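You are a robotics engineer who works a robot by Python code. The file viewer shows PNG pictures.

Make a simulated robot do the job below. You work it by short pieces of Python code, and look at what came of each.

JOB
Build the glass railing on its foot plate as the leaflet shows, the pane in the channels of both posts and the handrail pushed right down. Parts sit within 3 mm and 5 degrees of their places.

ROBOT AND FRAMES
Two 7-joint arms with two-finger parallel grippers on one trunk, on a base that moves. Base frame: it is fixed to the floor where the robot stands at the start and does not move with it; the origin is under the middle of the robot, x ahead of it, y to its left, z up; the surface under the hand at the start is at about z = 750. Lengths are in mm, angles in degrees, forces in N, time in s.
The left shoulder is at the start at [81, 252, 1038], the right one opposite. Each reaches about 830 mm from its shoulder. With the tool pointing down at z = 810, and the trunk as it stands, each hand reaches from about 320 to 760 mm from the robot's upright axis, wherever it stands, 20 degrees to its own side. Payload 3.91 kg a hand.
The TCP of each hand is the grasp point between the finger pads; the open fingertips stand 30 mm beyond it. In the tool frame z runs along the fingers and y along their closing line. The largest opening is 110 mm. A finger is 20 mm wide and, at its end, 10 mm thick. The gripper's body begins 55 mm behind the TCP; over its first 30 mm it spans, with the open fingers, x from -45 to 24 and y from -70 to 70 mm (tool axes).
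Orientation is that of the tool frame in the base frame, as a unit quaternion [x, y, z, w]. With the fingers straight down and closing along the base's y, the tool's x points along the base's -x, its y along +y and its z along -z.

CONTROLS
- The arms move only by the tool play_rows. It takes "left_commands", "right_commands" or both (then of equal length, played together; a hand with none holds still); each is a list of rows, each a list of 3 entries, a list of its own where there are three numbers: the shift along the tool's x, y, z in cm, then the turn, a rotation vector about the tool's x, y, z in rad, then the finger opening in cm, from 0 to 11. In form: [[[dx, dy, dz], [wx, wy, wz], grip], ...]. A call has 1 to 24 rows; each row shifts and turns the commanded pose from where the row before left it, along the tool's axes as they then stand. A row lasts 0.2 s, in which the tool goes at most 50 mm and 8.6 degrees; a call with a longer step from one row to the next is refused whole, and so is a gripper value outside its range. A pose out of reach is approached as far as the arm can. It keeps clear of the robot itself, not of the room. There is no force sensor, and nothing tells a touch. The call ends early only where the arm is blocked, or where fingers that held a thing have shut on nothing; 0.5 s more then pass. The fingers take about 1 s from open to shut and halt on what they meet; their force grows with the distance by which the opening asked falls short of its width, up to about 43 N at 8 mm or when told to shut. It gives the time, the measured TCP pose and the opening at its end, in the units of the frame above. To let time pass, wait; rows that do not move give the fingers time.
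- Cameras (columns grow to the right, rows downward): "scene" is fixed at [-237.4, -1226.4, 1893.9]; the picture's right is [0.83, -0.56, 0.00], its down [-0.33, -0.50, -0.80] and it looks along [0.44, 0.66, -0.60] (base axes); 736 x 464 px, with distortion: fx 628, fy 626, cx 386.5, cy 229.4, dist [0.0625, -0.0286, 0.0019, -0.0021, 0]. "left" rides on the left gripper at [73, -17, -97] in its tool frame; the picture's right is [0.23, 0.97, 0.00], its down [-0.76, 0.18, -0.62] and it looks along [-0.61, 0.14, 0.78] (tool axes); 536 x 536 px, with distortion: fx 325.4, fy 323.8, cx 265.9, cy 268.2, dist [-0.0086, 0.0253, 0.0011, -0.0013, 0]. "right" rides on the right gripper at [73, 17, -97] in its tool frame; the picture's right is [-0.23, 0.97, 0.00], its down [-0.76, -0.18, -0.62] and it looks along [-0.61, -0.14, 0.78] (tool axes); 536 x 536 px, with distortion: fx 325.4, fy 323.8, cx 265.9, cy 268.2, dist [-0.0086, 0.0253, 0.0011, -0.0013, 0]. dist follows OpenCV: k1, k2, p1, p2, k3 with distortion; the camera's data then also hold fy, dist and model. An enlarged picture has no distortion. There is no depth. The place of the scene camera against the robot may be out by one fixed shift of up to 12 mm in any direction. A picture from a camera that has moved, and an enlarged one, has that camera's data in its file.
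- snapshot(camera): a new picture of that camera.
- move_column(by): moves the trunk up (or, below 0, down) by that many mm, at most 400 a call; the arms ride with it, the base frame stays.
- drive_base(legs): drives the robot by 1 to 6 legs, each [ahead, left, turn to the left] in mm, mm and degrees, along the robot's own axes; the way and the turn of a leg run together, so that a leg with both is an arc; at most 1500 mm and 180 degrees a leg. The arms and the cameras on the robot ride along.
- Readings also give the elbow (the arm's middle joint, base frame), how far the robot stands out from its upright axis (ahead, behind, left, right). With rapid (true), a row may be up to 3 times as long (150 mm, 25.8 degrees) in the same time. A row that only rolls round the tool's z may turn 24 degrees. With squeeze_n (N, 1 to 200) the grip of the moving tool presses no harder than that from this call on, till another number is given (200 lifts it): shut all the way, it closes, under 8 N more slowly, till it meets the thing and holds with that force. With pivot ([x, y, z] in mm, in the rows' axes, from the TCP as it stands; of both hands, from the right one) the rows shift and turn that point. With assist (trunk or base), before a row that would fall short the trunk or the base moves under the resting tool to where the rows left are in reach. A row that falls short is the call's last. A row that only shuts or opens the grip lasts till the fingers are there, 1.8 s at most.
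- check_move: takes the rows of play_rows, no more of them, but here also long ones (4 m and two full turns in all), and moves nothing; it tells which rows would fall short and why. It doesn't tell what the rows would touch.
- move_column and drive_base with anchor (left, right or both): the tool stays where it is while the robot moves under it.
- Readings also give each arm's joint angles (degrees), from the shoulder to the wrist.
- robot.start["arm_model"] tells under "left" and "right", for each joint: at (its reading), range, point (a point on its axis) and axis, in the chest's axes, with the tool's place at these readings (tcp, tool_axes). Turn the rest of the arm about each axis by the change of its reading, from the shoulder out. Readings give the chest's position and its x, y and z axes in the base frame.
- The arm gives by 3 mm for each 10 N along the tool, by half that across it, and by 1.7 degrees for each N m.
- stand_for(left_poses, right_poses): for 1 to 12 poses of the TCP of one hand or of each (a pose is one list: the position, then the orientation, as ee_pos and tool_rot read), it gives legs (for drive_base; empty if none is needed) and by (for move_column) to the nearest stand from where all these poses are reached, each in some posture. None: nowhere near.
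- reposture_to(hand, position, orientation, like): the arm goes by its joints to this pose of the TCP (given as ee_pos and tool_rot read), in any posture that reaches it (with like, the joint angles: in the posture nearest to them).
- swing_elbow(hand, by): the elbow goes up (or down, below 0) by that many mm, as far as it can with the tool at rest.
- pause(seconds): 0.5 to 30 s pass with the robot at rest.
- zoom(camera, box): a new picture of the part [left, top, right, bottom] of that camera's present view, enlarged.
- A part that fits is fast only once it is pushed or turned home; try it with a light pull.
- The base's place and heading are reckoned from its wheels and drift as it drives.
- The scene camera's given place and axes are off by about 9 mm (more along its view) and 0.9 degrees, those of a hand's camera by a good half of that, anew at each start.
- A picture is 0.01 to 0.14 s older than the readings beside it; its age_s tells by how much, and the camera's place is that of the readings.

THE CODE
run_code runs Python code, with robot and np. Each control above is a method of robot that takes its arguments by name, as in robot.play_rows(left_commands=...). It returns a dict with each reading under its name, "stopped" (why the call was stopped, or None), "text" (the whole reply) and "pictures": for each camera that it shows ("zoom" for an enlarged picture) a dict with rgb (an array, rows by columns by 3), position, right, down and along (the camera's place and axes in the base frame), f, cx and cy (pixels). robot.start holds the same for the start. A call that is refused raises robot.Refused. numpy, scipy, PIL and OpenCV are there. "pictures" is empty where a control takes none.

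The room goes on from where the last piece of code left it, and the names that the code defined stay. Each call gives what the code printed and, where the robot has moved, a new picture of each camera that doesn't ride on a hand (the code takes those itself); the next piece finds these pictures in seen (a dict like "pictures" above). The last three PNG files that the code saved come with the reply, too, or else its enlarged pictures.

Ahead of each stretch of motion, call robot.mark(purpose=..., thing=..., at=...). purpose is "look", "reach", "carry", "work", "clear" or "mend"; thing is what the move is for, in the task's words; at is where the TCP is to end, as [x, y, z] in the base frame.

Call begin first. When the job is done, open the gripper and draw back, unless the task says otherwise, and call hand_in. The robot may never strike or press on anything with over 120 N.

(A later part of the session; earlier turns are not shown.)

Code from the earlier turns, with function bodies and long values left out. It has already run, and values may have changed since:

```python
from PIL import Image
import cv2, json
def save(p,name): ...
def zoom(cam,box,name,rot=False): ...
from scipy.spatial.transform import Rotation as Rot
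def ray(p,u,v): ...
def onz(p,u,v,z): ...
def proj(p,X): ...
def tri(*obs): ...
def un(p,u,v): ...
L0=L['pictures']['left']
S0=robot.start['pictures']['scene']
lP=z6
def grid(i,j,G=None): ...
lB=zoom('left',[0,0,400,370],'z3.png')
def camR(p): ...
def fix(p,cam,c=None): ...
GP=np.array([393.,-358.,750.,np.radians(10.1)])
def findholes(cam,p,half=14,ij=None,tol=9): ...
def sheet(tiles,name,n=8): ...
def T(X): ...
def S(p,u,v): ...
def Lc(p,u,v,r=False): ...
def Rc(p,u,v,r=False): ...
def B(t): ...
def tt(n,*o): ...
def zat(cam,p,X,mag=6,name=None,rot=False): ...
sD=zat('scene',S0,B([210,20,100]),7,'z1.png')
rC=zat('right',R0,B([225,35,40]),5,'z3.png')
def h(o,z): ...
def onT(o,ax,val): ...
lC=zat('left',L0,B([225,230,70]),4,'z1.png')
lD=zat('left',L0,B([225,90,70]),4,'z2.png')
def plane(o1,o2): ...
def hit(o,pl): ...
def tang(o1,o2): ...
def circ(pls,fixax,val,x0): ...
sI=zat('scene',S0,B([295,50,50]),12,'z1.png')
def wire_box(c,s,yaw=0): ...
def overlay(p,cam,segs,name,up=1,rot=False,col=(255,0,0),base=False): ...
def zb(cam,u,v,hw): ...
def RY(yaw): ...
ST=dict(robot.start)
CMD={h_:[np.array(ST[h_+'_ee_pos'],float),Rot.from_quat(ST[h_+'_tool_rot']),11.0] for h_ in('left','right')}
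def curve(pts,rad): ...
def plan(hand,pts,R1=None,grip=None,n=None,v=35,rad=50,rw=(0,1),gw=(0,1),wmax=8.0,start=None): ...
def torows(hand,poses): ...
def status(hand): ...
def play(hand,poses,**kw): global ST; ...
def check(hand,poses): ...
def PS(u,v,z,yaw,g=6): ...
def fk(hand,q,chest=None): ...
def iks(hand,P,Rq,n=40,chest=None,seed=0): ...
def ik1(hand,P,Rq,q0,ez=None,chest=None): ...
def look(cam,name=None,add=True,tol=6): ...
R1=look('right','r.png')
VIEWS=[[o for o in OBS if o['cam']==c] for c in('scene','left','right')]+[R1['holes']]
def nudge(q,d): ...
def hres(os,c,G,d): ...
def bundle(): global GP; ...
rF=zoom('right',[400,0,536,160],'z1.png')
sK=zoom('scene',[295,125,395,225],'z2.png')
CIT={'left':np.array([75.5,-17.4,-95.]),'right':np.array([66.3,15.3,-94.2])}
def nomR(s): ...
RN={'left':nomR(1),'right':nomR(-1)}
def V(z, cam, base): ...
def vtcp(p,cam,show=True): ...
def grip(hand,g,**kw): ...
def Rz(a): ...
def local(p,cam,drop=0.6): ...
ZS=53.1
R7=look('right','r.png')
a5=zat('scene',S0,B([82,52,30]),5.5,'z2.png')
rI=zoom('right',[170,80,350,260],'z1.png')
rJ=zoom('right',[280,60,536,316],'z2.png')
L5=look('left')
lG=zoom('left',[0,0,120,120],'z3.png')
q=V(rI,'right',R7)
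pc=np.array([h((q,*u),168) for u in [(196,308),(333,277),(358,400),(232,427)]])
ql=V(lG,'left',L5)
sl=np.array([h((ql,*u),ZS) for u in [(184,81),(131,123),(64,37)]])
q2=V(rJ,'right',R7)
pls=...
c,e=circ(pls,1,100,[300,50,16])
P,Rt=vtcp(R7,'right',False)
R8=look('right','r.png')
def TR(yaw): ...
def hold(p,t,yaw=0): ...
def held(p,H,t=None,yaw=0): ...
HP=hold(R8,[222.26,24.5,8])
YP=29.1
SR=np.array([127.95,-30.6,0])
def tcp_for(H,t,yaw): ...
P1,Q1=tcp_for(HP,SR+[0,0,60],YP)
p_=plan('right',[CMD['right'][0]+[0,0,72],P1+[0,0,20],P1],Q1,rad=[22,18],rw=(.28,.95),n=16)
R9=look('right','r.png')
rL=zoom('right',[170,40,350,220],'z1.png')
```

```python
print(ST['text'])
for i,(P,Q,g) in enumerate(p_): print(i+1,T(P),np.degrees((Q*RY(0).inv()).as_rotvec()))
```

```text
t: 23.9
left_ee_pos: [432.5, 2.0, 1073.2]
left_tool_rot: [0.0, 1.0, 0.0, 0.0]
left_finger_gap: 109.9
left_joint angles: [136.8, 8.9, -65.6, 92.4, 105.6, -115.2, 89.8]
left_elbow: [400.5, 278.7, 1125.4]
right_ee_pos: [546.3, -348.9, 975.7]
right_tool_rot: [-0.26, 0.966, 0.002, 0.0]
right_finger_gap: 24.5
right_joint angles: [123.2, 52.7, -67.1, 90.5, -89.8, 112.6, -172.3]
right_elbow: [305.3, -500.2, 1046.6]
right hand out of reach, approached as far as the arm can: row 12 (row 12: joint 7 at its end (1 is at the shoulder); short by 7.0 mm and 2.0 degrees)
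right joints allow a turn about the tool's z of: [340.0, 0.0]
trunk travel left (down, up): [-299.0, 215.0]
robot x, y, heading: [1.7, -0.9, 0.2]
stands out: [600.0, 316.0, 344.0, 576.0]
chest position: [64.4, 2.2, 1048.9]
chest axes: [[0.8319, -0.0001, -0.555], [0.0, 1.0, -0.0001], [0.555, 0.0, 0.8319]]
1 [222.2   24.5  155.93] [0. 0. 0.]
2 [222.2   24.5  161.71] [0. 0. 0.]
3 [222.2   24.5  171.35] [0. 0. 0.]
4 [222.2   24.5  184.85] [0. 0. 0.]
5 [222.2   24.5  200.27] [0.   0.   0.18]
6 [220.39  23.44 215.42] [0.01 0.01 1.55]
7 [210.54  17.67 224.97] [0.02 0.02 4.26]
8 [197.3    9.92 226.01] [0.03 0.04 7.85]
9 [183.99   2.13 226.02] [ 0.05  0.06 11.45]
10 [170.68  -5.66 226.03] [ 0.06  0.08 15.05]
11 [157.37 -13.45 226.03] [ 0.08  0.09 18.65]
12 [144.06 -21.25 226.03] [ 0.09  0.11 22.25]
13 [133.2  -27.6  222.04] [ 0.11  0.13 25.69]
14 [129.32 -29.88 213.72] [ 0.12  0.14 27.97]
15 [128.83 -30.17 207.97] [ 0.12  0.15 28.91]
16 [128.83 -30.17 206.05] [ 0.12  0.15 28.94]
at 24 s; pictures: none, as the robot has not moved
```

```python
t_=robot.check_move(right_commands=[[[0,0,0],[0,0,0.01],1.5]])['text'];print(t_)
if 'every row' in t_: CMD['right']=[np.array(ST['right_ee_pos'])-[0,0,.5],Rot.from_quat(ST['right_tool_rot']),1.5]
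else: CMD['right']=list(p_[11])
q=V(rL,'right',R9);print('stub R',h((q,202,134),ZS)-Rz(YP).apply([-7.55,-7.55,0]),h((q,258,106),ZS)-Rz(YP).apply([-7.55,7.55,0]),h((q,281,173),ZS)-Rz(YP).apply([7.55,7.55,0]),h((q,74,41),12)-Rz(YP).apply([-35,-35,0]),h((q,188,291),12)-Rz(YP).apply([35,-35,0]))
P1,Q1=tcp_for(HP,SR+[0,0,60],YP-90);print(T(P1))
robot.mark(purpose='mend',thing='right post',at=P1.tolist())
p_=plan('right',[P1+[0,0,18],P1],Q1,rad=18,n=14)
play('right',p_)
R10=look('right','r.png');local(R10,'right');vtcp(R10,'right');X,Ro=held(R10,HP,SR,YP-90)
rL=zoom('right',[170,40,350,220],'z1.png')
a7=zat('scene',S0,B(SR+[0,0,55]),12,'z2.png')
```

```text
every row is in reach
stub R [128.87 -28.72  53.1 ] [128.68 -29.    53.1 ] [129.18 -29.13  53.1 ] [128.39 -28.72  12.  ] [127.99 -28.67  12.  ]
[128.38 -31.48 206.05]
right t 27.0 T [129.24 -32.62 206.15] err [ 0.85 -1.14  0.1 ] rot err [-0.17 -0.18  0.27] gap 24.5 
  q [130.6, 59.6, -81.2, 96.0, -84.8, 104.2, -91.8] elbow [271.8, -525.4, 1067.3] chest [62.9, 0.4, 1049.1] stopped None
right holes [((0, -1), [0.4, 1.0]), ((0, 0), [0.5, 1.1]), ((1, -1), [0.5, 1.0]), ((3, -1), [0.6, 0.9]), ((4, -1), [0.7, 1.1])]
local [-0.06 -1.03 -0.07 -0.02  0.04 -0.  ] n 5 max 0.14
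vision TCP [128.31 -31.52 205.38] minus cmd [-0.07 -0.03 -0.67] rot [-0.16 -0.02  0.35]
held at [127.86 -31.04  59.33] euler [-0.08 -0.14  0.35] ('off in plate axes', array([ 0.34, -0.29, 59.33]))
at 27 s; pictures: scene, r.png, z1.png, z2.png
```

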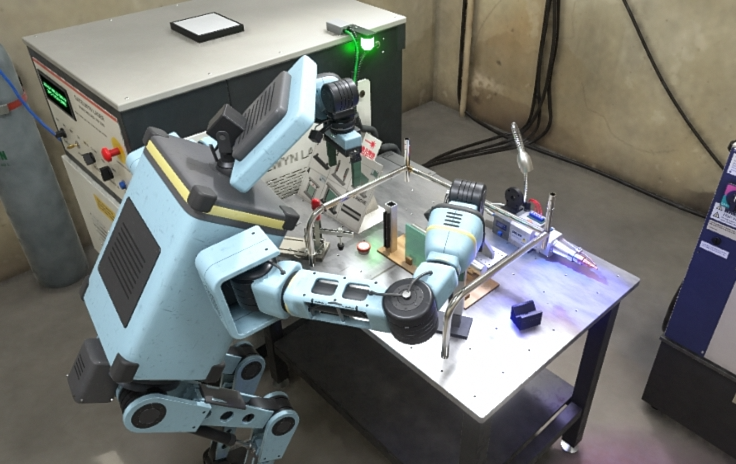

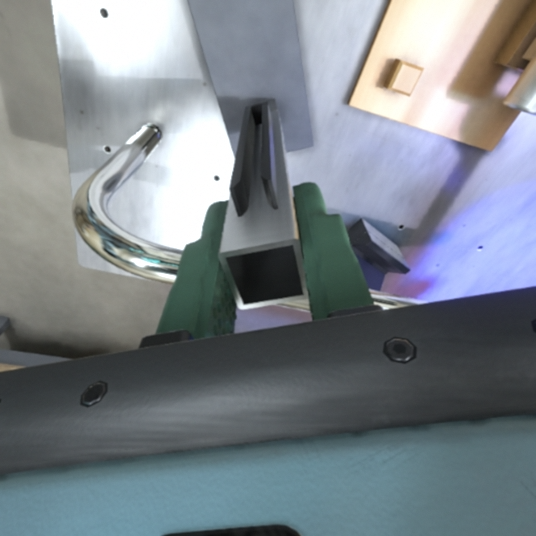

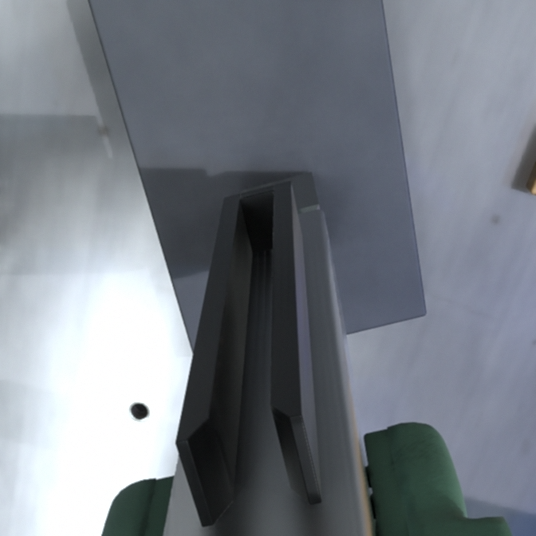

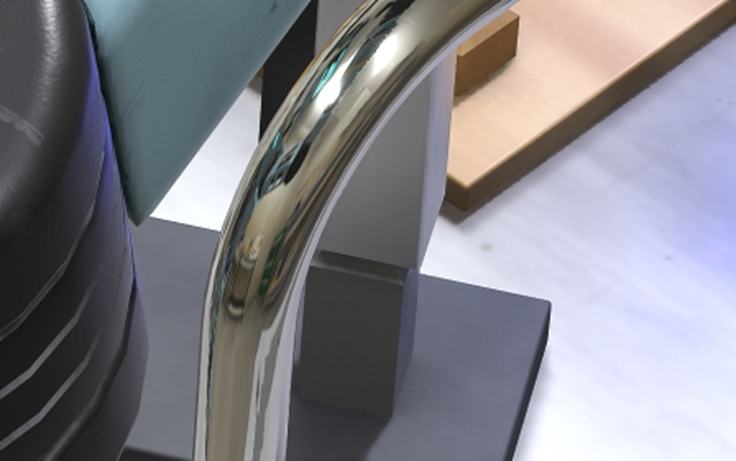

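```python
VIEWS+= [R7['holes'],R9['holes'],R10['holes'],L5['holes']]
S1=look('scene');print(len(S1['holes']))
q=V(rL,'right',R10)
x=tt('plate far right',(q,426,315),S(a7,550,301));print(x-Rz(YP).apply([35,-35,0]))
print('scene plate corner',h(S(a7,550,301),12)-Rz(YP).apply([35,-35,0]),'stub base',h(S(a7,392,416),12)-Rz(YP).apply([-10,-10,0]))
print('right plate corner',h((q,426,315),12)-Rz(YP).apply([35,-35,0]),'stub base',h((q,311,172),12)-Rz(YP).apply([10,10,0]))
print('post foot scene',h(S(a7,418,269),59.3)-Rz(YP).apply([-12.2,-12.2,0]),'right',h((q,324,209),59.3)-Rz(YP).apply([12.5,12.5,0]))
for e in [((89,0),(193,349)),((383,0),(426,313))]:
    a,b=[h((q,*u),12) for u in e];print(a,b,np.degrees(np.arctan2(-(a-b)[0],(a-b)[1])))
```

```text
scene holes [((0, -2), [-0.1, -0.6]), ((0, -1), [-0.1, -0.6]), ((0, 0), [-0.2, -0.5]), ((1, -2), [-0.2, -0.5]), ((1, -1), [-0.1, -0.6]), ((1, 3), [0.1, -0.2]), ((1, 4), [-0.3, -0.4]), ((2, -2), [-0.1, -0.3]), ((2, -1), [-0.1, -0.5]), ((2, 4), [-0.2, -0.4]), ((3, -2), [-0.2, -0.4]), ((4, -2), [-0.2, -0.4]), ((4, -1), [-0.3, -0.5]), ((4, 0), [-0.3, -0.5]), ((4, 4), [-0.2, -0.7]), ((5, -2), [-0.0, -0.3]), ((5, -1), [-0.0, -0.4]), ((5, 0), [-0.1, -0.5]), ((5, 4), [0.0, -0.3]), ((5, 5), [0.1, -0.5]), ((5, 6), [-0.1, -0.9]), ((6, -2), [-0.1, -0.6])]
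22
plate far right base [ 576.02 -369.82  760.47] T [175.79 -42.87  11.52] [0.1, 0.1]
[128.18 -29.31  11.52]
scene plate corner [127.86 -29.63  12.  ] stub base [129.51 -29.21  12.  ]
right plate corner [128.01 -29.14  12.  ] stub base [128.29 -29.48  12.  ]
post foot scene [128.14 -31.36  59.3 ] right [128.55 -31.23  59.3 ]
[69.06  5.35 12.  ] [112.17 -71.16  12.  ] 29.395879692121852
[138.02  25.14  12.  ] [175.4  -42.16  12.  ] 29.049323283742794
at 27 s; pictures: 700_zoom.png, 701_zoom.png, 702_zoom.png
```

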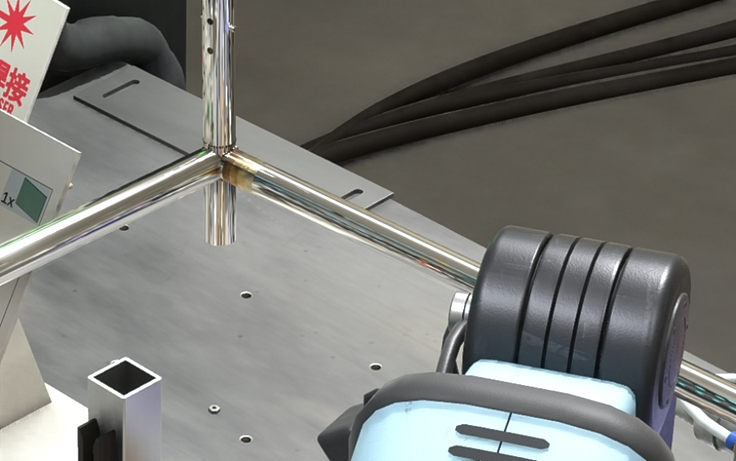

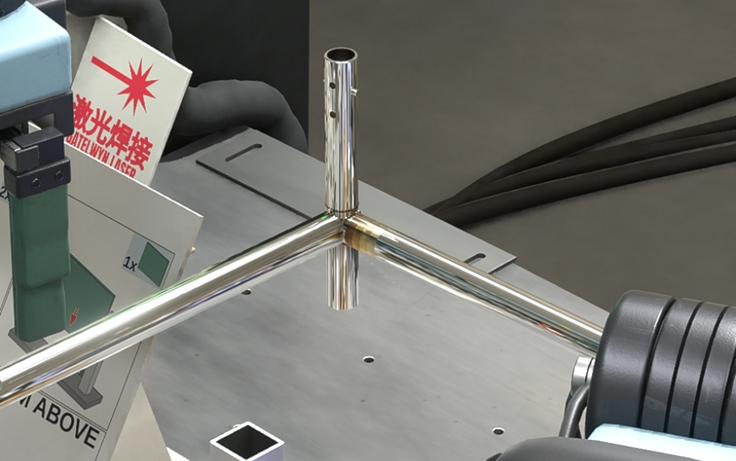

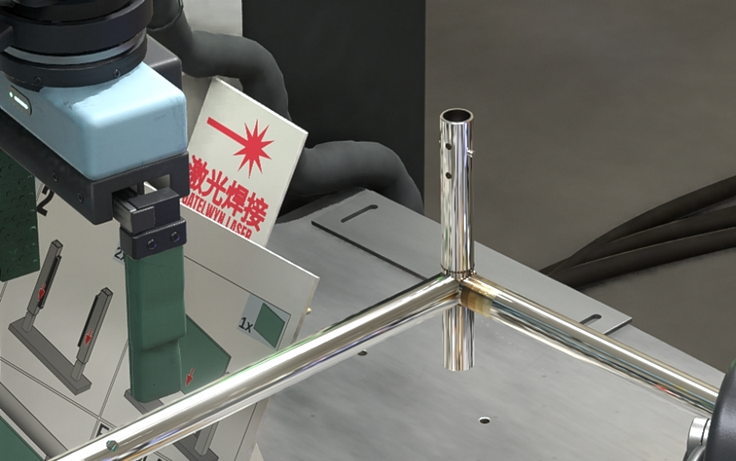

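```python
local(S1,'scene')
def S(p,u,v): return (V(p,'scene',S1),u,v)
YP=29.2;SR=np.array([128.3,-29.25,0]);SL=np.array([35.6,136.4,0])
def dB(d): return TR(0)@np.array(d,float)
P=CMD['right'][0]+dB([0.15,1.75,0]);Q=Rz(-0.25)*CMD['right'][1]
robot.mark(purpose='work',thing='right post',at=(P-[0,0,47.3]).tolist())
play('right',[[P-[0,0,z],Q,1.5] for z in (2,6,11,18,27,36,43,48,52,54)])
R11=look('right','r.png');local(R11,'right');vtcp(R11,'right');X,Ro=held(R11,HP,SR,YP-90)
rL=zoom('right',[170,40,350,220],'z1.png')
a8=zat('scene',S0,B(SR+[0,0,30]),12,'z2.png')
```

```text
local [ 0.25  0.41  0.26 -0.    0.01  0.  ] n 22 max 0.31
right t 29.2 T [129.22 -31.   158.15] err [ 0.68 -1.27  6.1 ] rot err [-0.22 -0.02  0.11] gap 24.5 
  q [125.5, 60.6, -82.3, 98.0, -87.8, 99.1, -91.1] elbow [271.1, -528.8, 1050.0] chest [62.1, -0.2, 1049.1] stopped None
right holes [((0, -2), [0.7, -0.1]), ((0, -1), [0.7, 0.0]), ((0, 0), [0.8, 0.2]), ((2, -2), [0.8, -0.0]), ((3, -1), [0.9, -0.0]), ((4, -1), [1.0, 0.1])]
local [-0.58 -0.48 -0.04  0.04  0.02 -0.01] n 6 max 0.1
vision TCP [128.76 -29.64 158.95] minus cmd [0.23 0.09 6.9 ] rot [-0.21  0.03  0.19]
held at [128.16 -29.27  12.9 ] euler [-0.16 -0.15 -0.16] ('off in plate axes', array([-0.05, -0.13, 12.9 ]))
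at 29 s; pictures: scene, r.png, z1.png, z2.png
```

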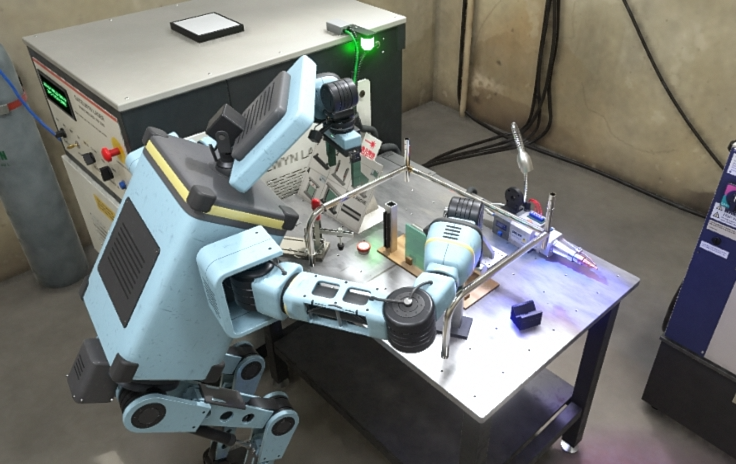

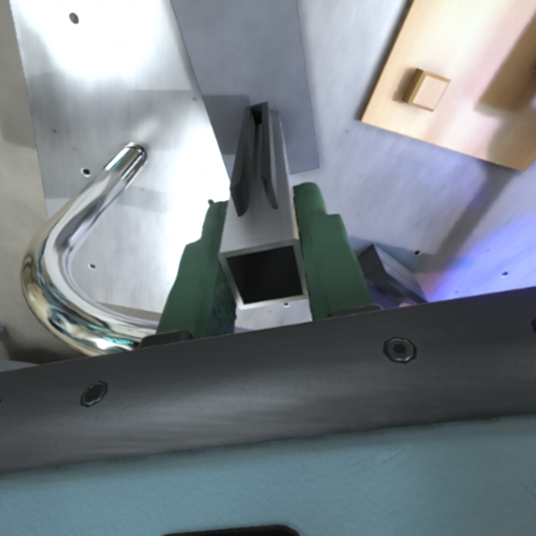

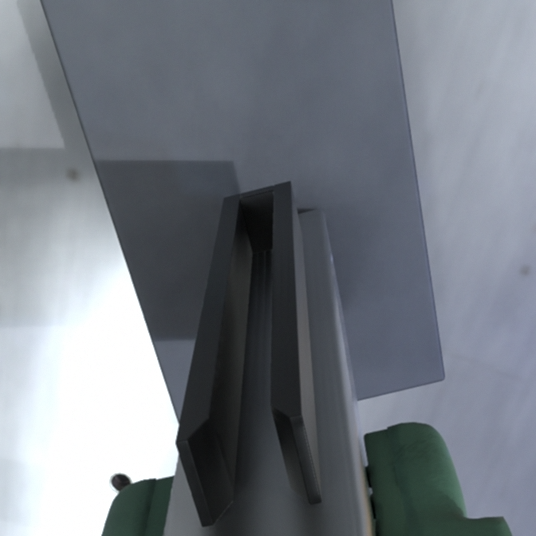

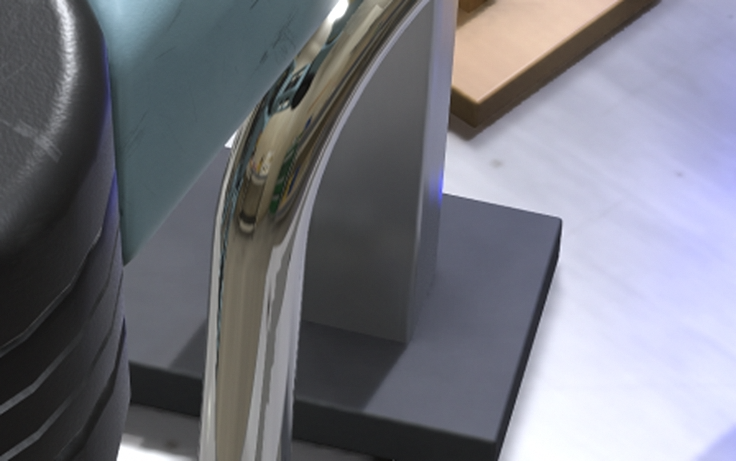

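```python
def zof(o,xy):
    p,d=ray(*o);p0=T(p);d0=T(p+d)-p0;s=((np.array(xy)[:2]-p0[:2])@d0[:2])/(d0[:2]@d0[:2]);X=p0+s*d0;return X[2].round(2),(X[:2]-np.array(xy)[:2]).round(2)
print('post foot z',zof(S(a8,408,344),SR+Rz(YP).apply([-12.1,-12.1,0])),'plate corner z',zof(S(a8,562,218),SR+Rz(YP).apply([35,-35,0])))
Pn=CMD['right'][0]+[0,0,6.9]
robot.mark(purpose='work',thing='right post',at=(Pn+[0,0,3]).tolist())
play('right',[[Pn+[0,0,z],Q,1.5] for z in (-9,-10,-10,-4,1,3.2)])
R12=look('right');local(R12,'right');vtcp(R12,'right');X,Ro=held(R12,HP,SR,YP-90)
a9=zat('scene',S0,B(SR+[0,0,30]),12)
Image.fromarray(np.hstack([cv2.resize(a['rgb'][180:461,280:580],None,fx=2,fy=2,interpolation=cv2.INTER_CUBIC) for a in(a8,a9)])).save('z1.png')
```

```text
post foot z (np.float64(12.55), array([-0.06,  0.08])) plate corner z (np.float64(11.61), array([ 0.02, -0.03]))
right t 30.7 T [128.55 -30.17 161.75] err [ 0.01 -0.44 -0.4 ] rot err [-0.07  0.03  0.11] gap 24.5 
  q [125.6, 60.6, -81.9, 98.1, -87.7, 99.5, -90.9] elbow [269.4, -527.1, 1047.8] chest [63.8, 0.9, 1048.6] stopped None
right holes [((0, -2), [-0.8, -0.8]), ((0, -1), [-0.7, -0.2]), ((0, 0), [-0.4, 0.4]), ((3, -1), [0.3, -0.2]), ((4, -1), [0.4, -0.1])]
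local [-0.11 -0.9  -0.63  0.13 -0.06  0.04] n 5 max 0.09
vision TCP [128.86 -29.86 161.97] minus cmd [ 0.33 -0.13 -0.17] rot [-0.13  0.02  0.16]
held at [128.32 -29.28  15.93] euler [-0.1  -0.09 -0.19] ('off in plate axes', array([ 0.04,  0.  , 15.93]))
at 31 s; pictures: scene, z1.png
```

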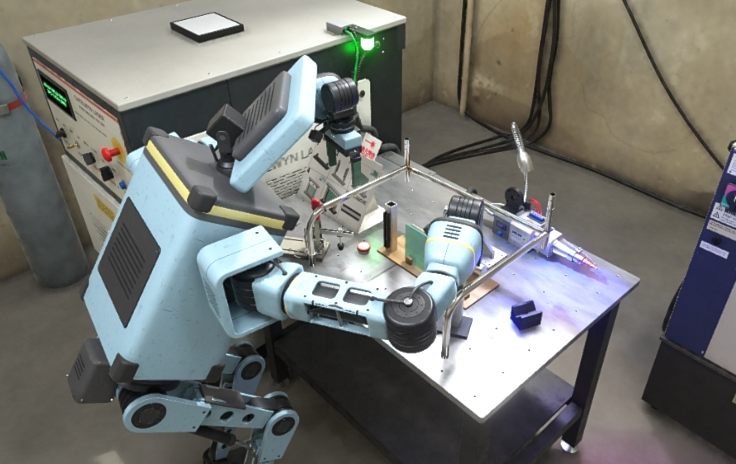

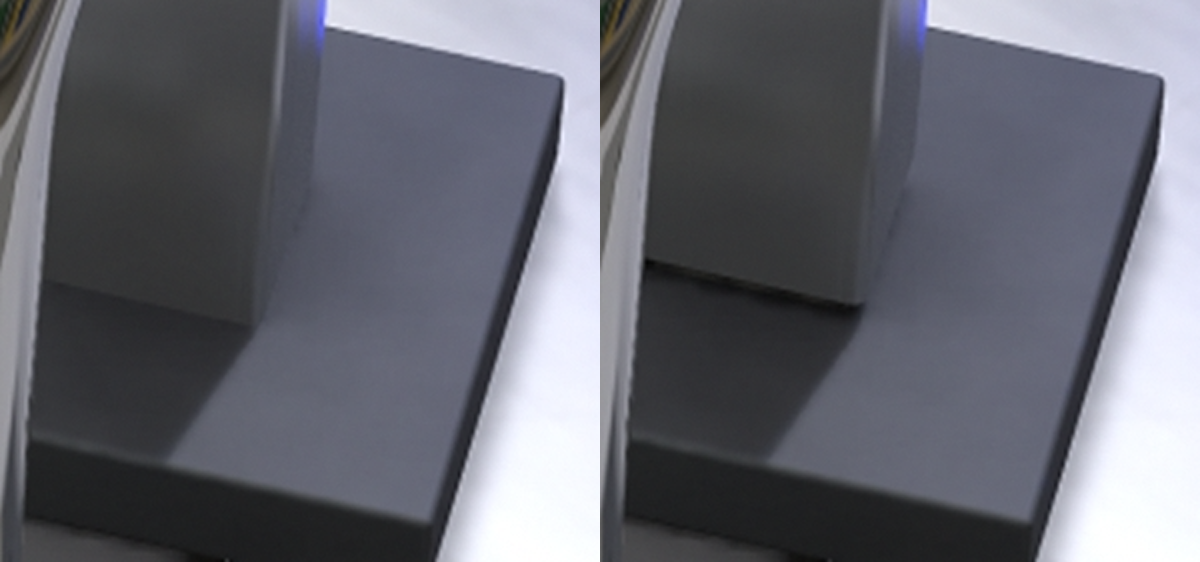

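```python
robot.mark(purpose='work',thing='right post',at=Pn.tolist())
play('right',[[Pn+[0,0,z],Q,1.5] for z in (12,28,42,46,42,33,20,8,0,-6,-11,-15,-17)])
R13=look('right','r.png');local(R13,'right');vtcp(R13,'right');X,Ro=held(R13,HP,SR,YP-90)
a10=zat('scene',S0,B(SR+[0,0,30]),12)
rM=zoom('right',[170,40,350,220],'z2.png')
Image.fromarray(np.hstack([cv2.resize(a['rgb'][180:461,280:580],None,fx=2,fy=2,interpolation=cv2.INTER_CUBIC) for a in(a8,a10)])).save('z1.png')
```

```text
right t 33.5 T [127.98 -29.36 158.45] err [-0.56  0.37 16.5 ] rot err [-0.32  0.03  0.01] gap 24.5 
  q [126.3, 60.5, -83.3, 97.9, -87.6, 98.8, -91.0] elbow [269.4, -527.1, 1047.8] chest [61.9, 1.3, 1047.5] stopped None
right holes [((0, -2), [0.0, -0.9]), ((0, -1), [0.1, -0.9]), ((0, 0), [0.3, -0.9]), ((2, -2), [-0.0, -1.2]), ((3, -1), [0.2, -1.5]), ((4, -1), [0.5, -1.5])]
local [-0.    0.94  0.12  0.02  0.08  0.05] n 6 max 0.09
vision TCP [128.76 -29.25 158.88] minus cmd [ 0.23  0.48 16.94] rot [-0.32 -0.07  0.11]
held at [128.36 -29.19  12.83] euler [-0.15 -0.29 -0.24] ('off in plate axes', array([-0.03,  0.08, 12.83]))
at 34 s; pictures: scene, r.png, z2.png, z1.png
```

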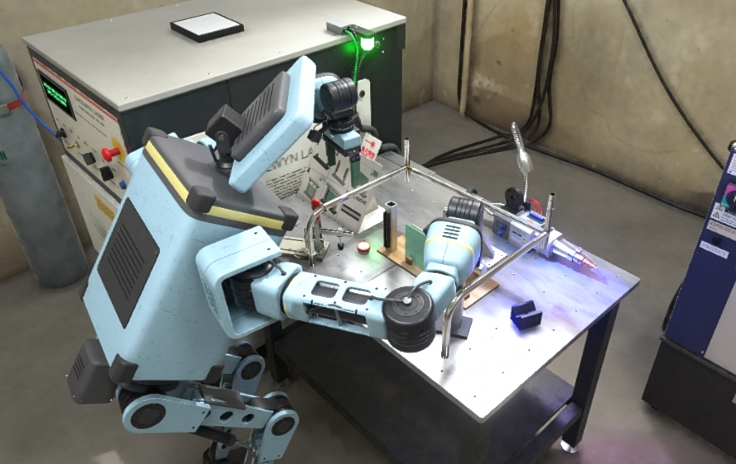

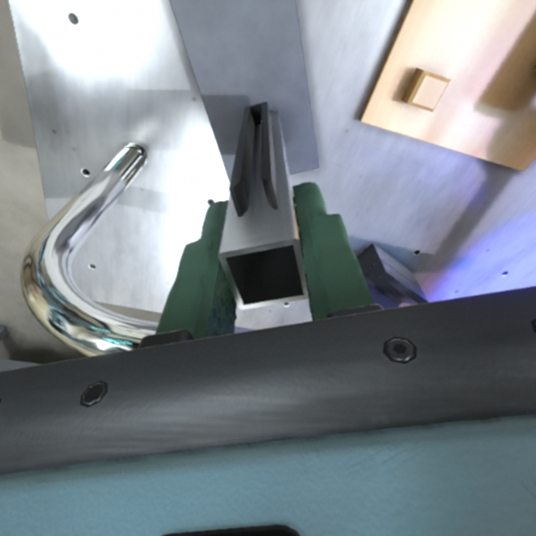

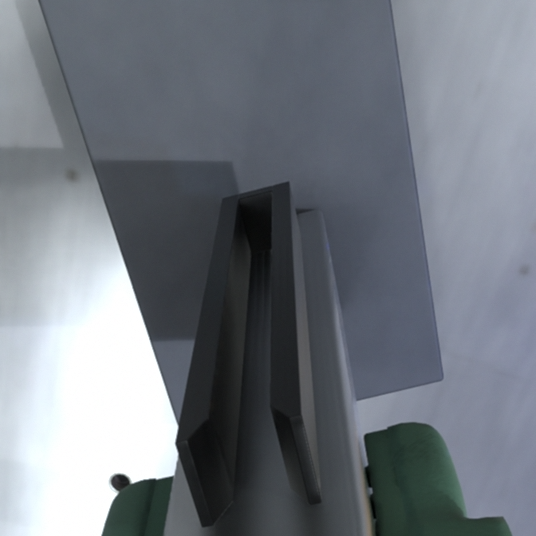

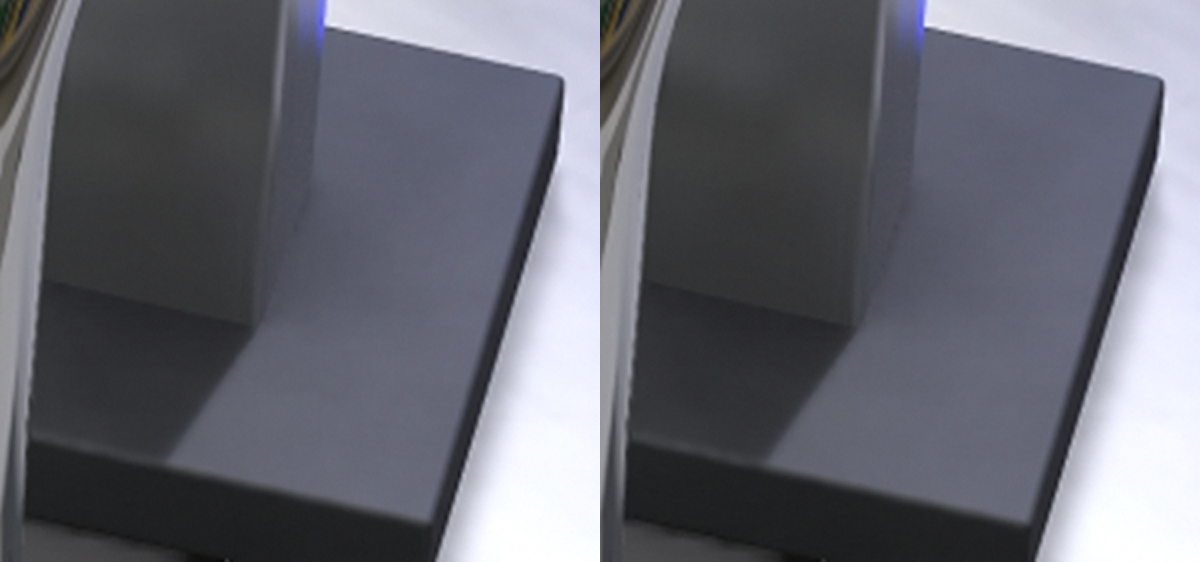

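```python
robot.mark(purpose='work',thing='right post',at=(Pn+[0,0,2]).tolist())
play('right',[[Pn+[0,0,z],Q,1.5] for z in (-10,-3,0.5,2.0)])
R14=look('right');local(R14,'right');vtcp(R14,'right');X,Ro=held(R14,HP,SR,YP-90)
a11=zat('scene',S0,B(SR+[0,0,30]),12)
Image.fromarray(np.hstack([cv2.resize(a['rgb'][180:461,280:580],None,fx=2,fy=2,interpolation=cv2.INTER_CUBIC) for a in(a10,a11)])).save('z1.png')
```

```text
right t 34.7 T [128.74 -31.42 160.15] err [ 0.2  -1.69 -0.8 ] rot err [-0.07  0.03  0.11] gap 24.5 
  q [126.4, 60.8, -82.9, 98.2, -87.4, 99.0, -90.9] elbow [268.2, -529.3, 1051.9] chest [65.2, 0.2, 1046.8] stopped None
right holes [((0, -2), [0.6, 0.6]), ((0, -1), [0.5, 0.3]), ((0, 0), [0.6, 0.1]), ((2, -2), [0.0, 0.8]), ((3, -1), [-0.4, 0.5]), ((4, -1), [-0.7, 0.7])]
local [-0.19 -0.22  0.81  0.03 -0.01 -0.03] n 6 max 0.1
vision TCP [128.76 -29.93 159.94] minus cmd [ 0.23 -0.2  -1.  ] rot [-0.06 -0.02  0.17]
held at [128.35 -29.2   13.9 ] euler [-0.02 -0.06 -0.18] ('off in plate axes', array([-0.02,  0.07, 13.9 ]))
at 35 s; pictures: scene, z1.png
```

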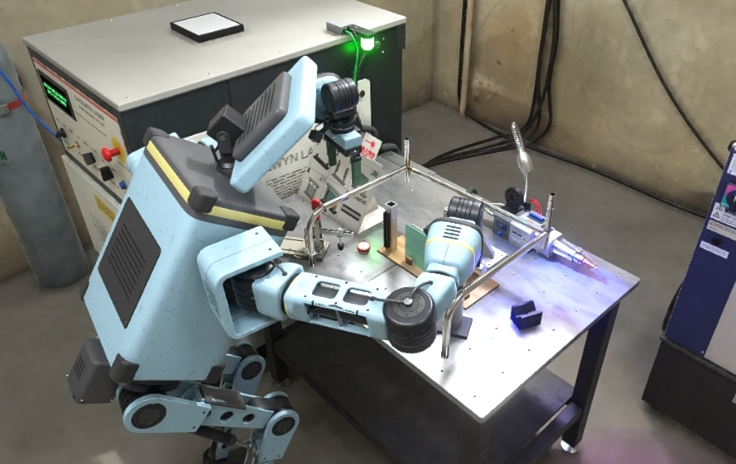

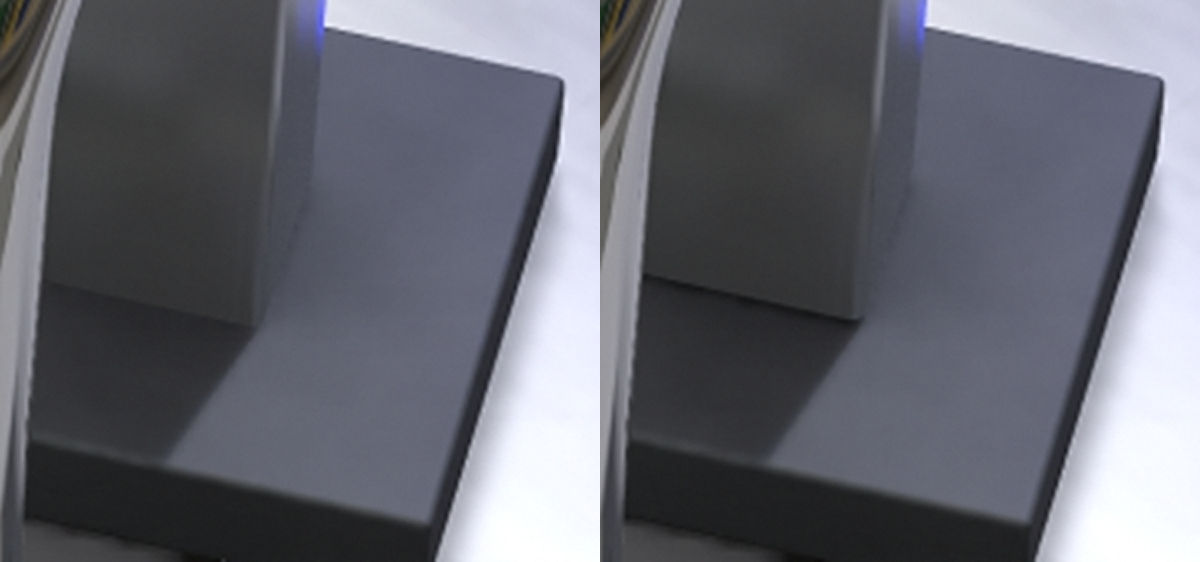

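```python
tt('leaflet top right',S(sK,545,188),Lc(L0,331,358))
def RT(yaw,tilt): return RY(yaw)*Rot.from_euler('y',-tilt,degrees=True)
for pos,yw,tl in [((230,500,360),-110,30),((200,500,340),-105,30),((200,480,340),-105,40)]:
    Ql=RT(yw,tl);Pl=B(pos);print(TR(0).T@Ql.apply([0,0,1]))
    check('left',[[Pl,Ql,11]]);print(ik1('left',Pl,Ql,np.array(ST['left_joint angles'])+[0,0,0,0,0,0,-100]))
    Rc_=Ql.as_matrix()@RN['left'];pv=dict(position=Pl+Ql.apply(CIT['left']),right=Rc_[:,0],down=Rc_[:,1],along=Rc_[:,2],f=325.,cx=266,cy=268)
    print(proj(pv,B([SL+[0,0,172],SR+[0,0,172],SL,SR,[301,165,50],[360,160,150],SL+[0,0,215]])).round(0).tolist())
print('post L',np.mean([h(Lc(lP,*q,1),168) for q in [(246,43),(348,46),(352,127),(247,122)]],0),np.mean([h(S(sK,*q),168) for q in [(579,348),(551,362),(580,381),(609,364)]],0))
```

```text
leaflet top right base [630.09 121.71 949.83] T [313.24 432.14 200.88] [1.9, 1.9]
[-0.17 -0.47 -0.87]
every row is in reach
(array([ 126.91,   33.  ,  -49.81,   80.27,  110.44, -110.86,  -40.18]), np.float64(0.0012669547330037365))
[[198.0, 245.0], [266.0, 282.0], [216.0, 165.0], [274.0, 213.0], [360.0, 176.0], [400.0, 232.0], [193.0, 268.0]]
[-0.13 -0.48 -0.87]
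every row is in reach
(array([ 122.98,   37.64,  -48.62,   92.74,  110.97, -106.02,  -30.16]), np.float64(0.0013362183905491504))
[[192.0, 251.0], [257.0, 289.0], [211.0, 168.0], [266.0, 218.0], [360.0, 189.0], [399.0, 248.0], [187.0, 276.0]]
[-0.17 -0.62 -0.77]
every row is in reach
(array([117.8 ,  36.96, -44.04,  93.46, 112.52, -99.47, -29.96]), np.float64(0.0016234512772628623))
[[197.0, 201.0], [264.0, 240.0], [216.0, 107.0], [276.0, 164.0], [380.0, 135.0], [417.0, 203.0], [191.0, 227.0]]
post L [222.22 304.48 168.  ] [222.69 305.4  168.  ]
at 35 s; pictures: scene
```

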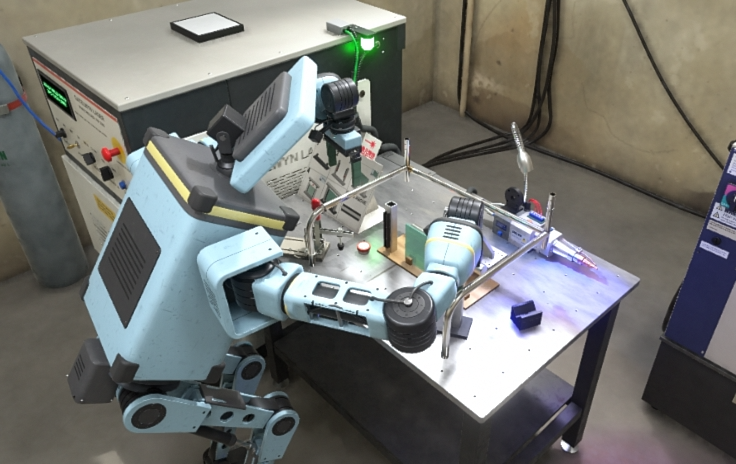

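```python
sM=zoom('scene',[0,0,460,290],'z1.png')
q=V(S0,'scene',S1)
for z in (1000,1100,1200): print(z,onz(q,120,108,z),onz(q,405,17,z),onz(q,23,35,z))
print('table left edge',h(S(sK,95,343),0),h(S(sK,150,317),0),h(S(sK,580,121),0), B([200,740,0]))
for pos,yw,tl in [((210,500,335),-105,38),((230,470,340),-110,25),((260,470,340),-115,25),((280,460,350),-120,28)]:
    Ql=RT(yw,tl);Pl=B(pos)
    for ez in (1080,1130):
        q_,e=ik1('left',Pl,Ql,np.array(ST['left_joint angles'])+[0,0,0,0,0,0,-100],ez=ez);print(pos,q_.round(0),round(e,1),fk('left',q_)[2][3].round(0))
```

```text
1000 [  79.21  819.87 1000.  ] [1359.05 1070.22 1000.  ] [ -59.41 1718.83 1000.  ]
1100 [  44.2  589.1 1100. ] [1178.96  811.07 1100.  ] [ -78.7  1386.16 1100.  ]
1200 [   9.2   358.33 1200.  ] [ 998.87  551.92 1200.  ] [ -97.99 1053.48 1200.  ]
table left edge [162.74 744.62   0.  ] [211.49 744.98   0.  ] [633.6  739.51   0.  ] [465.81 405.63 748.95]
(210, 500, 335) [131.  45. -65.  92. 123. -91. -39.] 0.0 [ 332.  470. 1080.]
(210, 500, 335) [146.  48. -88.  92. 134. -82. -46.] 0.0 [ 309.  479. 1130.]
(230, 470, 340) [ 129.   31.  -57.   81.  109. -108.  -39.] 0.0 [ 378.  400. 1080.]
(230, 470, 340) [141.  35. -78.  81. 121. -97. -45.] 0.0 [ 356.  419. 1130.]
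(260, 470, 340) [ 129.   26.  -54.   70.  104. -113.  -50.] 0.0 [ 390.  374. 1080.]
(260, 470, 340) [ 141.   30.  -77.   70.  120. -101.  -55.] 0.0 [ 369.  395. 1130.]
(280, 460, 350) [ 131.   21.  -54.   58.  104. -115.  -60.] 1.0 [ 397.  347. 1092.]
(280, 460, 350) [ 140.   24.  -74.   58.  119. -106.  -64.] 0.0 [ 383.  363. 1130.]
at 35 s; pictures: z1.png
```

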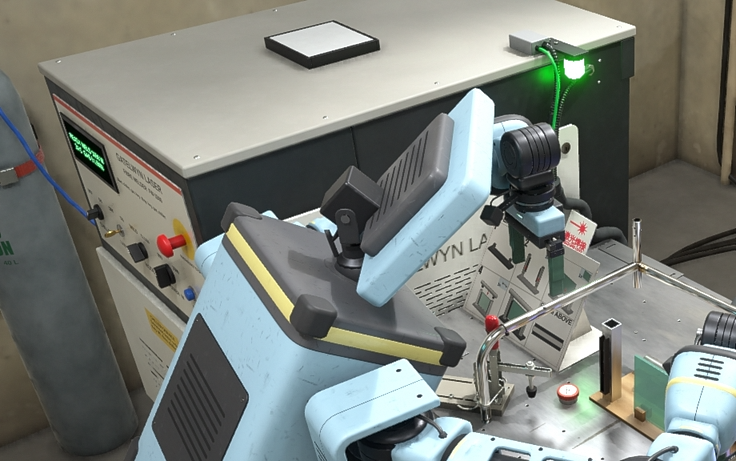

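```python
sN=zoom('scene',[20,130,260,330],'z1.png')
q=V(sM,'scene',S1)
for z in (0,100,200,300): print(z,onz(q,158,395,z))
for z in (1000,1100,1150,1200): print(z,onz(q,44,75,z),T(onz(q,186,180,z)))
```

```text
0 [ -60.15 1566.9     0.  ]
100 [ -69.16 1419.06  100.  ]
200 [ -78.16 1271.21  200.  ]
300 [ -87.16 1123.36  300.  ]
1000 [ -67.64 1589.96 1000.  ] [-125.36 1180.12  251.05]
1100 [ -86.   1271.89 1100.  ] [-197.62  962.64  351.05]
1150 [ -95.18 1112.86 1150.  ] [-233.75  853.89  401.05]
1200 [-104.36  953.83 1200.  ] [-269.88  745.15  451.05]
at 35 s; pictures: z1.png
```

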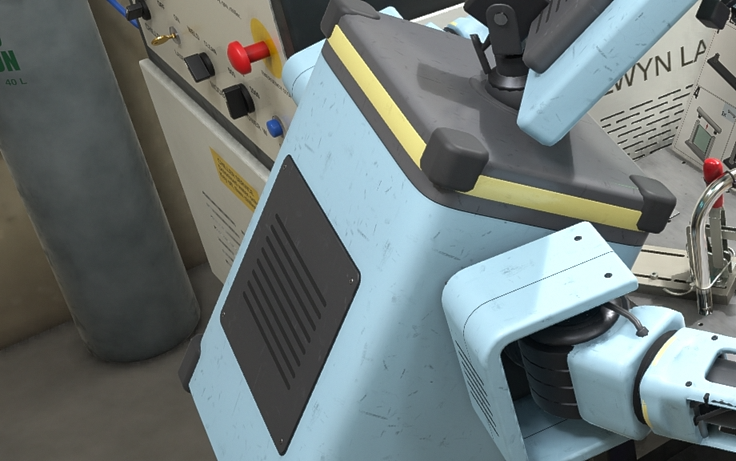

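```python
robot.mark(purpose='clear',thing='right post',at=(Pn+[0,0,60]).tolist())
play('right',[[Pn+[0,0,-1.5],Q,1.5],[Pn+[0,0,-0.5],Q,1.5],[Pn+[0,0,-0.5],Q,3.8]])
PL=np.array([222.3,304.6,0])
pr=plan('right',[Pn+[0,0,80],B(PL+[0,0,238]),B(PL+[0,0,212])],RY(-180+.01),grip=5.0,rad=[26,22],rw=(.17,.97),gw=(.3,1),n=24)
pl=plan('left',[B([240,470,340])],RT(-112,25),n=19);pl+=[pl[-1]]*5
rr,rl=torows('right',pr),torows('left',pl)
print(max(np.degrees(np.linalg.norm(r[1])) for r in rr),max(np.degrees(np.linalg.norm(r[1])) for r in rl))
t_=robot.check_move(left_commands=rl,right_commands=rr)['text'];print(t_)
if 'every row' in t_:
    robot.mark(purpose='reach',thing='left post',at=B(PL+[0,0,154]).tolist())
    r=robot.play_rows(left_commands=rl,right_commands=rr);ST.update(r);CMD['left']=list(pl[-1]);CMD['right']=list(pr[-1]);print([l for l in r['text'].split('\n') if 'reach' in l]);status('right');status('left')
    R15=look('right','r.png');local(R15,'right');vtcp(R15,'right')
    L6=look('left','l.png');local(L6,'left');vtcp(L6,'left')
    rI=zoom('right',[170,80,350,260],'z1.png')
```

```text
right t 35.5 T [128.66 -30.7  157.05] err [ 0.12 -0.97 -1.4 ] rot err [-0.12  0.19  0.11] gap 37.6 
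  q [126.1, 60.7, -82.9, 98.2, -87.4, 98.9, -90.9] elbow [268.2, -526.8, 1047.8] chest [65.1, 0.2, 1046.8] stopped None
8.241801218461866 7.32049847753267
every row is in reach
[]
right t 39.1 T [148.83  42.73 235.45] err [ -73.47 -261.87   23.45] rot err [-0.26 -0.02 95.66] gap 49.7 
  q [137.4, 48.9, -85.3, 94.9, -79.8, 104.2, -58.1] elbow [316.9, -483.4, 1096.8] chest [63.2, -4.1, 1048.0] stopped stopped in row 11 (left hand): the arm was blocked; the commanded pose is now the measured one
left t 39.1 T [159.25 394.65 329.85] err [-80.75 -75.35 -10.15] rot err [12.17  9.25 50.67] gap 109.9 
  q [137.3, 24.3, -67.8, 94.5, 106.4, -103.0, 26.7] elbow [384.9, 363.1, 1121.0] chest [63.2, -4.1, 1048.0] stopped stopped in row 11 (left hand): the arm was blocked; the commanded pose is now the measured one
right holes [((0, 0), [-1.4, 0.1]), ((0, 1), [-1.3, 0.1]), ((1, 1), [-1.2, 0.1]), ((2, -2), [-1.3, -0.3]), ((2, -1), [-1.2, -0.2]), ((3, -1), [-1.1, -0.3]), ((4, -2), [-0.4, -0.4]), ((4, -1), [-0.7, -0.2])]
local [ 1.68 -0.23 -0.24  0.05  0.07 -0.01] n 8 max 0.26
vision TCP [149.94  43.84 236.4 ] minus cmd [ -72.36 -260.76   24.4 ] rot [-0.24 -0.08 95.67]
left holes [((0, -2), [-0.5, 0.3]), ((0, -1), [-0.3, 0.1]), ((0, 0), [-0.3, -0.0]), ((0, 1), [-0.2, -0.3]), ((0, 2), [-0.1, -0.5]), ((1, 1), [-0.5, -0.3]), ((1, 2), [-0.4, -0.4]), ((1, 3), [-0.3, -0.8]), ((2, -2), [-1.1, 0.5]), ((2, -1), [-1.0, 0.2]), ((2, 4), [-0.6, -1.2]), ((3, -1), [-1.2, 0.3]), ((3, 4), [-1.2, -1.2]), ((4, -2), [-1.8, 0.6]), ((4, -1), [-1.8, 0.5]), ((4, 0), [-1.8, 0.3]), ((4, 3), [-1.8, -0.8]), ((4, 4), [-1.7, -1.2]), ((5, -2), [-2.1, 0.8]), ((5, -1), [-2.2, 0.6]), ((5, 2), [-2.1, -0.4]), ((5, 4), [-2.5, -2.0]), ((6, 4), [-3.0, -1.3])]
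local [-0.4   0.96  1.66  0.06 -0.06  0.04] n 22 max 0.1
vision TCP [159.92 396.12 329.87] minus cmd [-80.08 -73.88 -10.13] rot [12.13  9.23 50.66]
at 39 s; pictures: scene, r.png, l.png, z1.png
```

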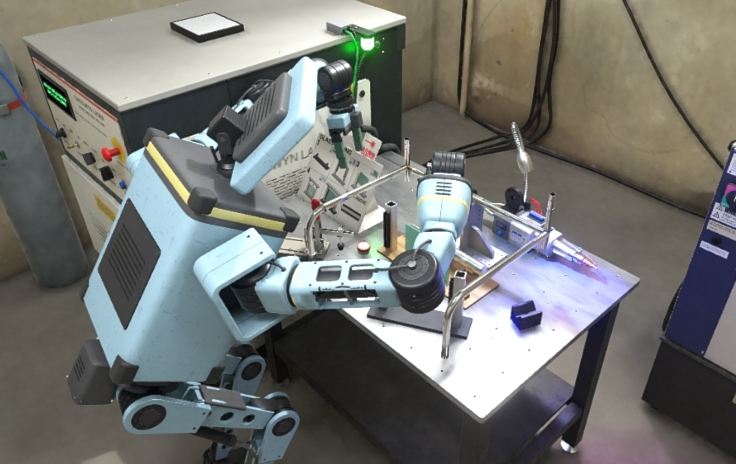

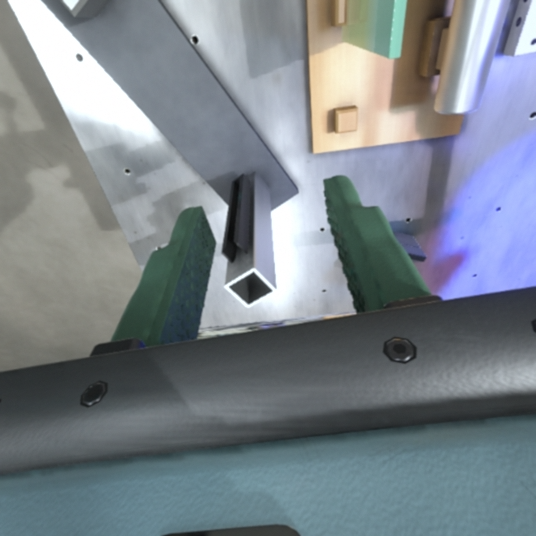

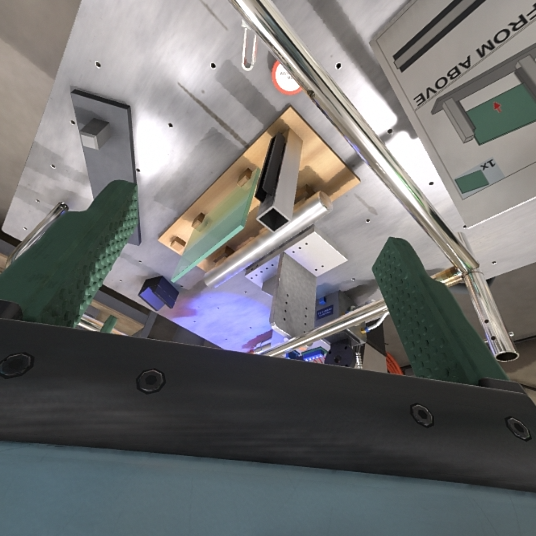

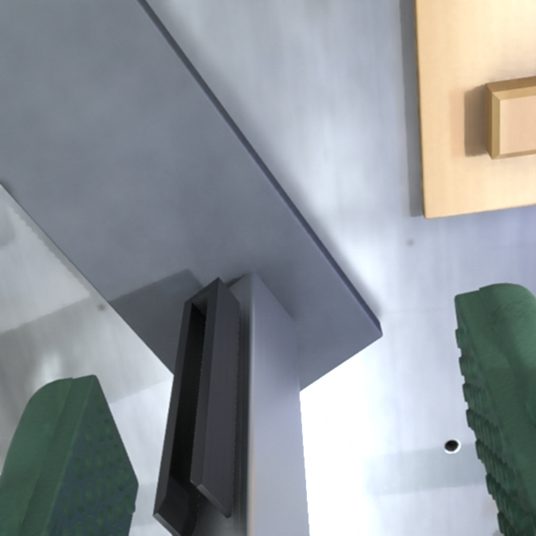

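```python
print(r['text'])
sO=zoom('scene',[160,50,400,200],'z1.png')
print(T(ST['left_elbow']))
for i in (7,8,9,10,11):
    q_,e=ik1('left',pl[i][0],pl[i][1],np.array(ST['left_joint angles']),ez=1121);print(i+1,T(pl[i][0]),q_.round(0),T(fk('left',q_)[2][3]))
```

```text
t: 39.1
left_ee_pos: [484.8, 58.4, 1078.8]
left_tool_rot: [0.419, 0.901, -0.089, 0.068]
left_finger_gap: 109.9
left_joint angles: [137.3, 24.3, -67.8, 94.5, 106.4, -103.0, 26.7]
left_elbow: [384.9, 363.1, 1121.0]
right_ee_pos: [534.8, -290.1, 984.4]
right_tool_rot: [0.605, 0.796, 0.0, 0.002]
right_finger_gap: 49.7
right_joint angles: [137.4, 48.9, -85.3, 94.9, -79.8, 104.2, -58.1]
right_elbow: [316.9, -483.4, 1096.8]
left joints allow a turn about the tool's z of: [200.0, -150.0]
right joints allow a turn about the tool's z of: [230.0, -110.0]
trunk travel left (down, up): [-297.0, 217.0]
robot x, y, heading: [-0.8, -3.6, -0.1]
stands out: [596.0, 317.0, 434.0, 557.0]
chest position: [63.2, -4.1, 1048.0]
chest axes: [[0.8321, 0.0003, -0.5546], [0.0016, 1.0, 0.003], [0.5545, -0.0034, 0.8321]]
stopped in row 11 (left hand): the arm was blocked; the commanded pose is now the measured one
[113.01 711.95 372.05]
8 [154.51 396.11 330.04] [ 137.   23.  -67.   95.  105. -106.   38.] [112.57 702.43 372.05]
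9 [164.42 404.67 331.2 ] [ 137.   26.  -67.   95.  106. -104.   29.] [110.25 715.16 372.05]
10 [174.33 413.24 332.35] [ 137.   28.  -68.   94.  107. -102.   19.] [107.68 726.69 372.04]
11 [184.25 421.81 333.51] [ 137.   29.  -69.   93.  108. -100.    9.] [105.07 736.77 372.04]
12 [194.16 430.38 334.66] [138.  31. -70.  91. 110. -99.  -1.] [102.63 745.2  372.03]
at 39 s; pictures: z1.png
```

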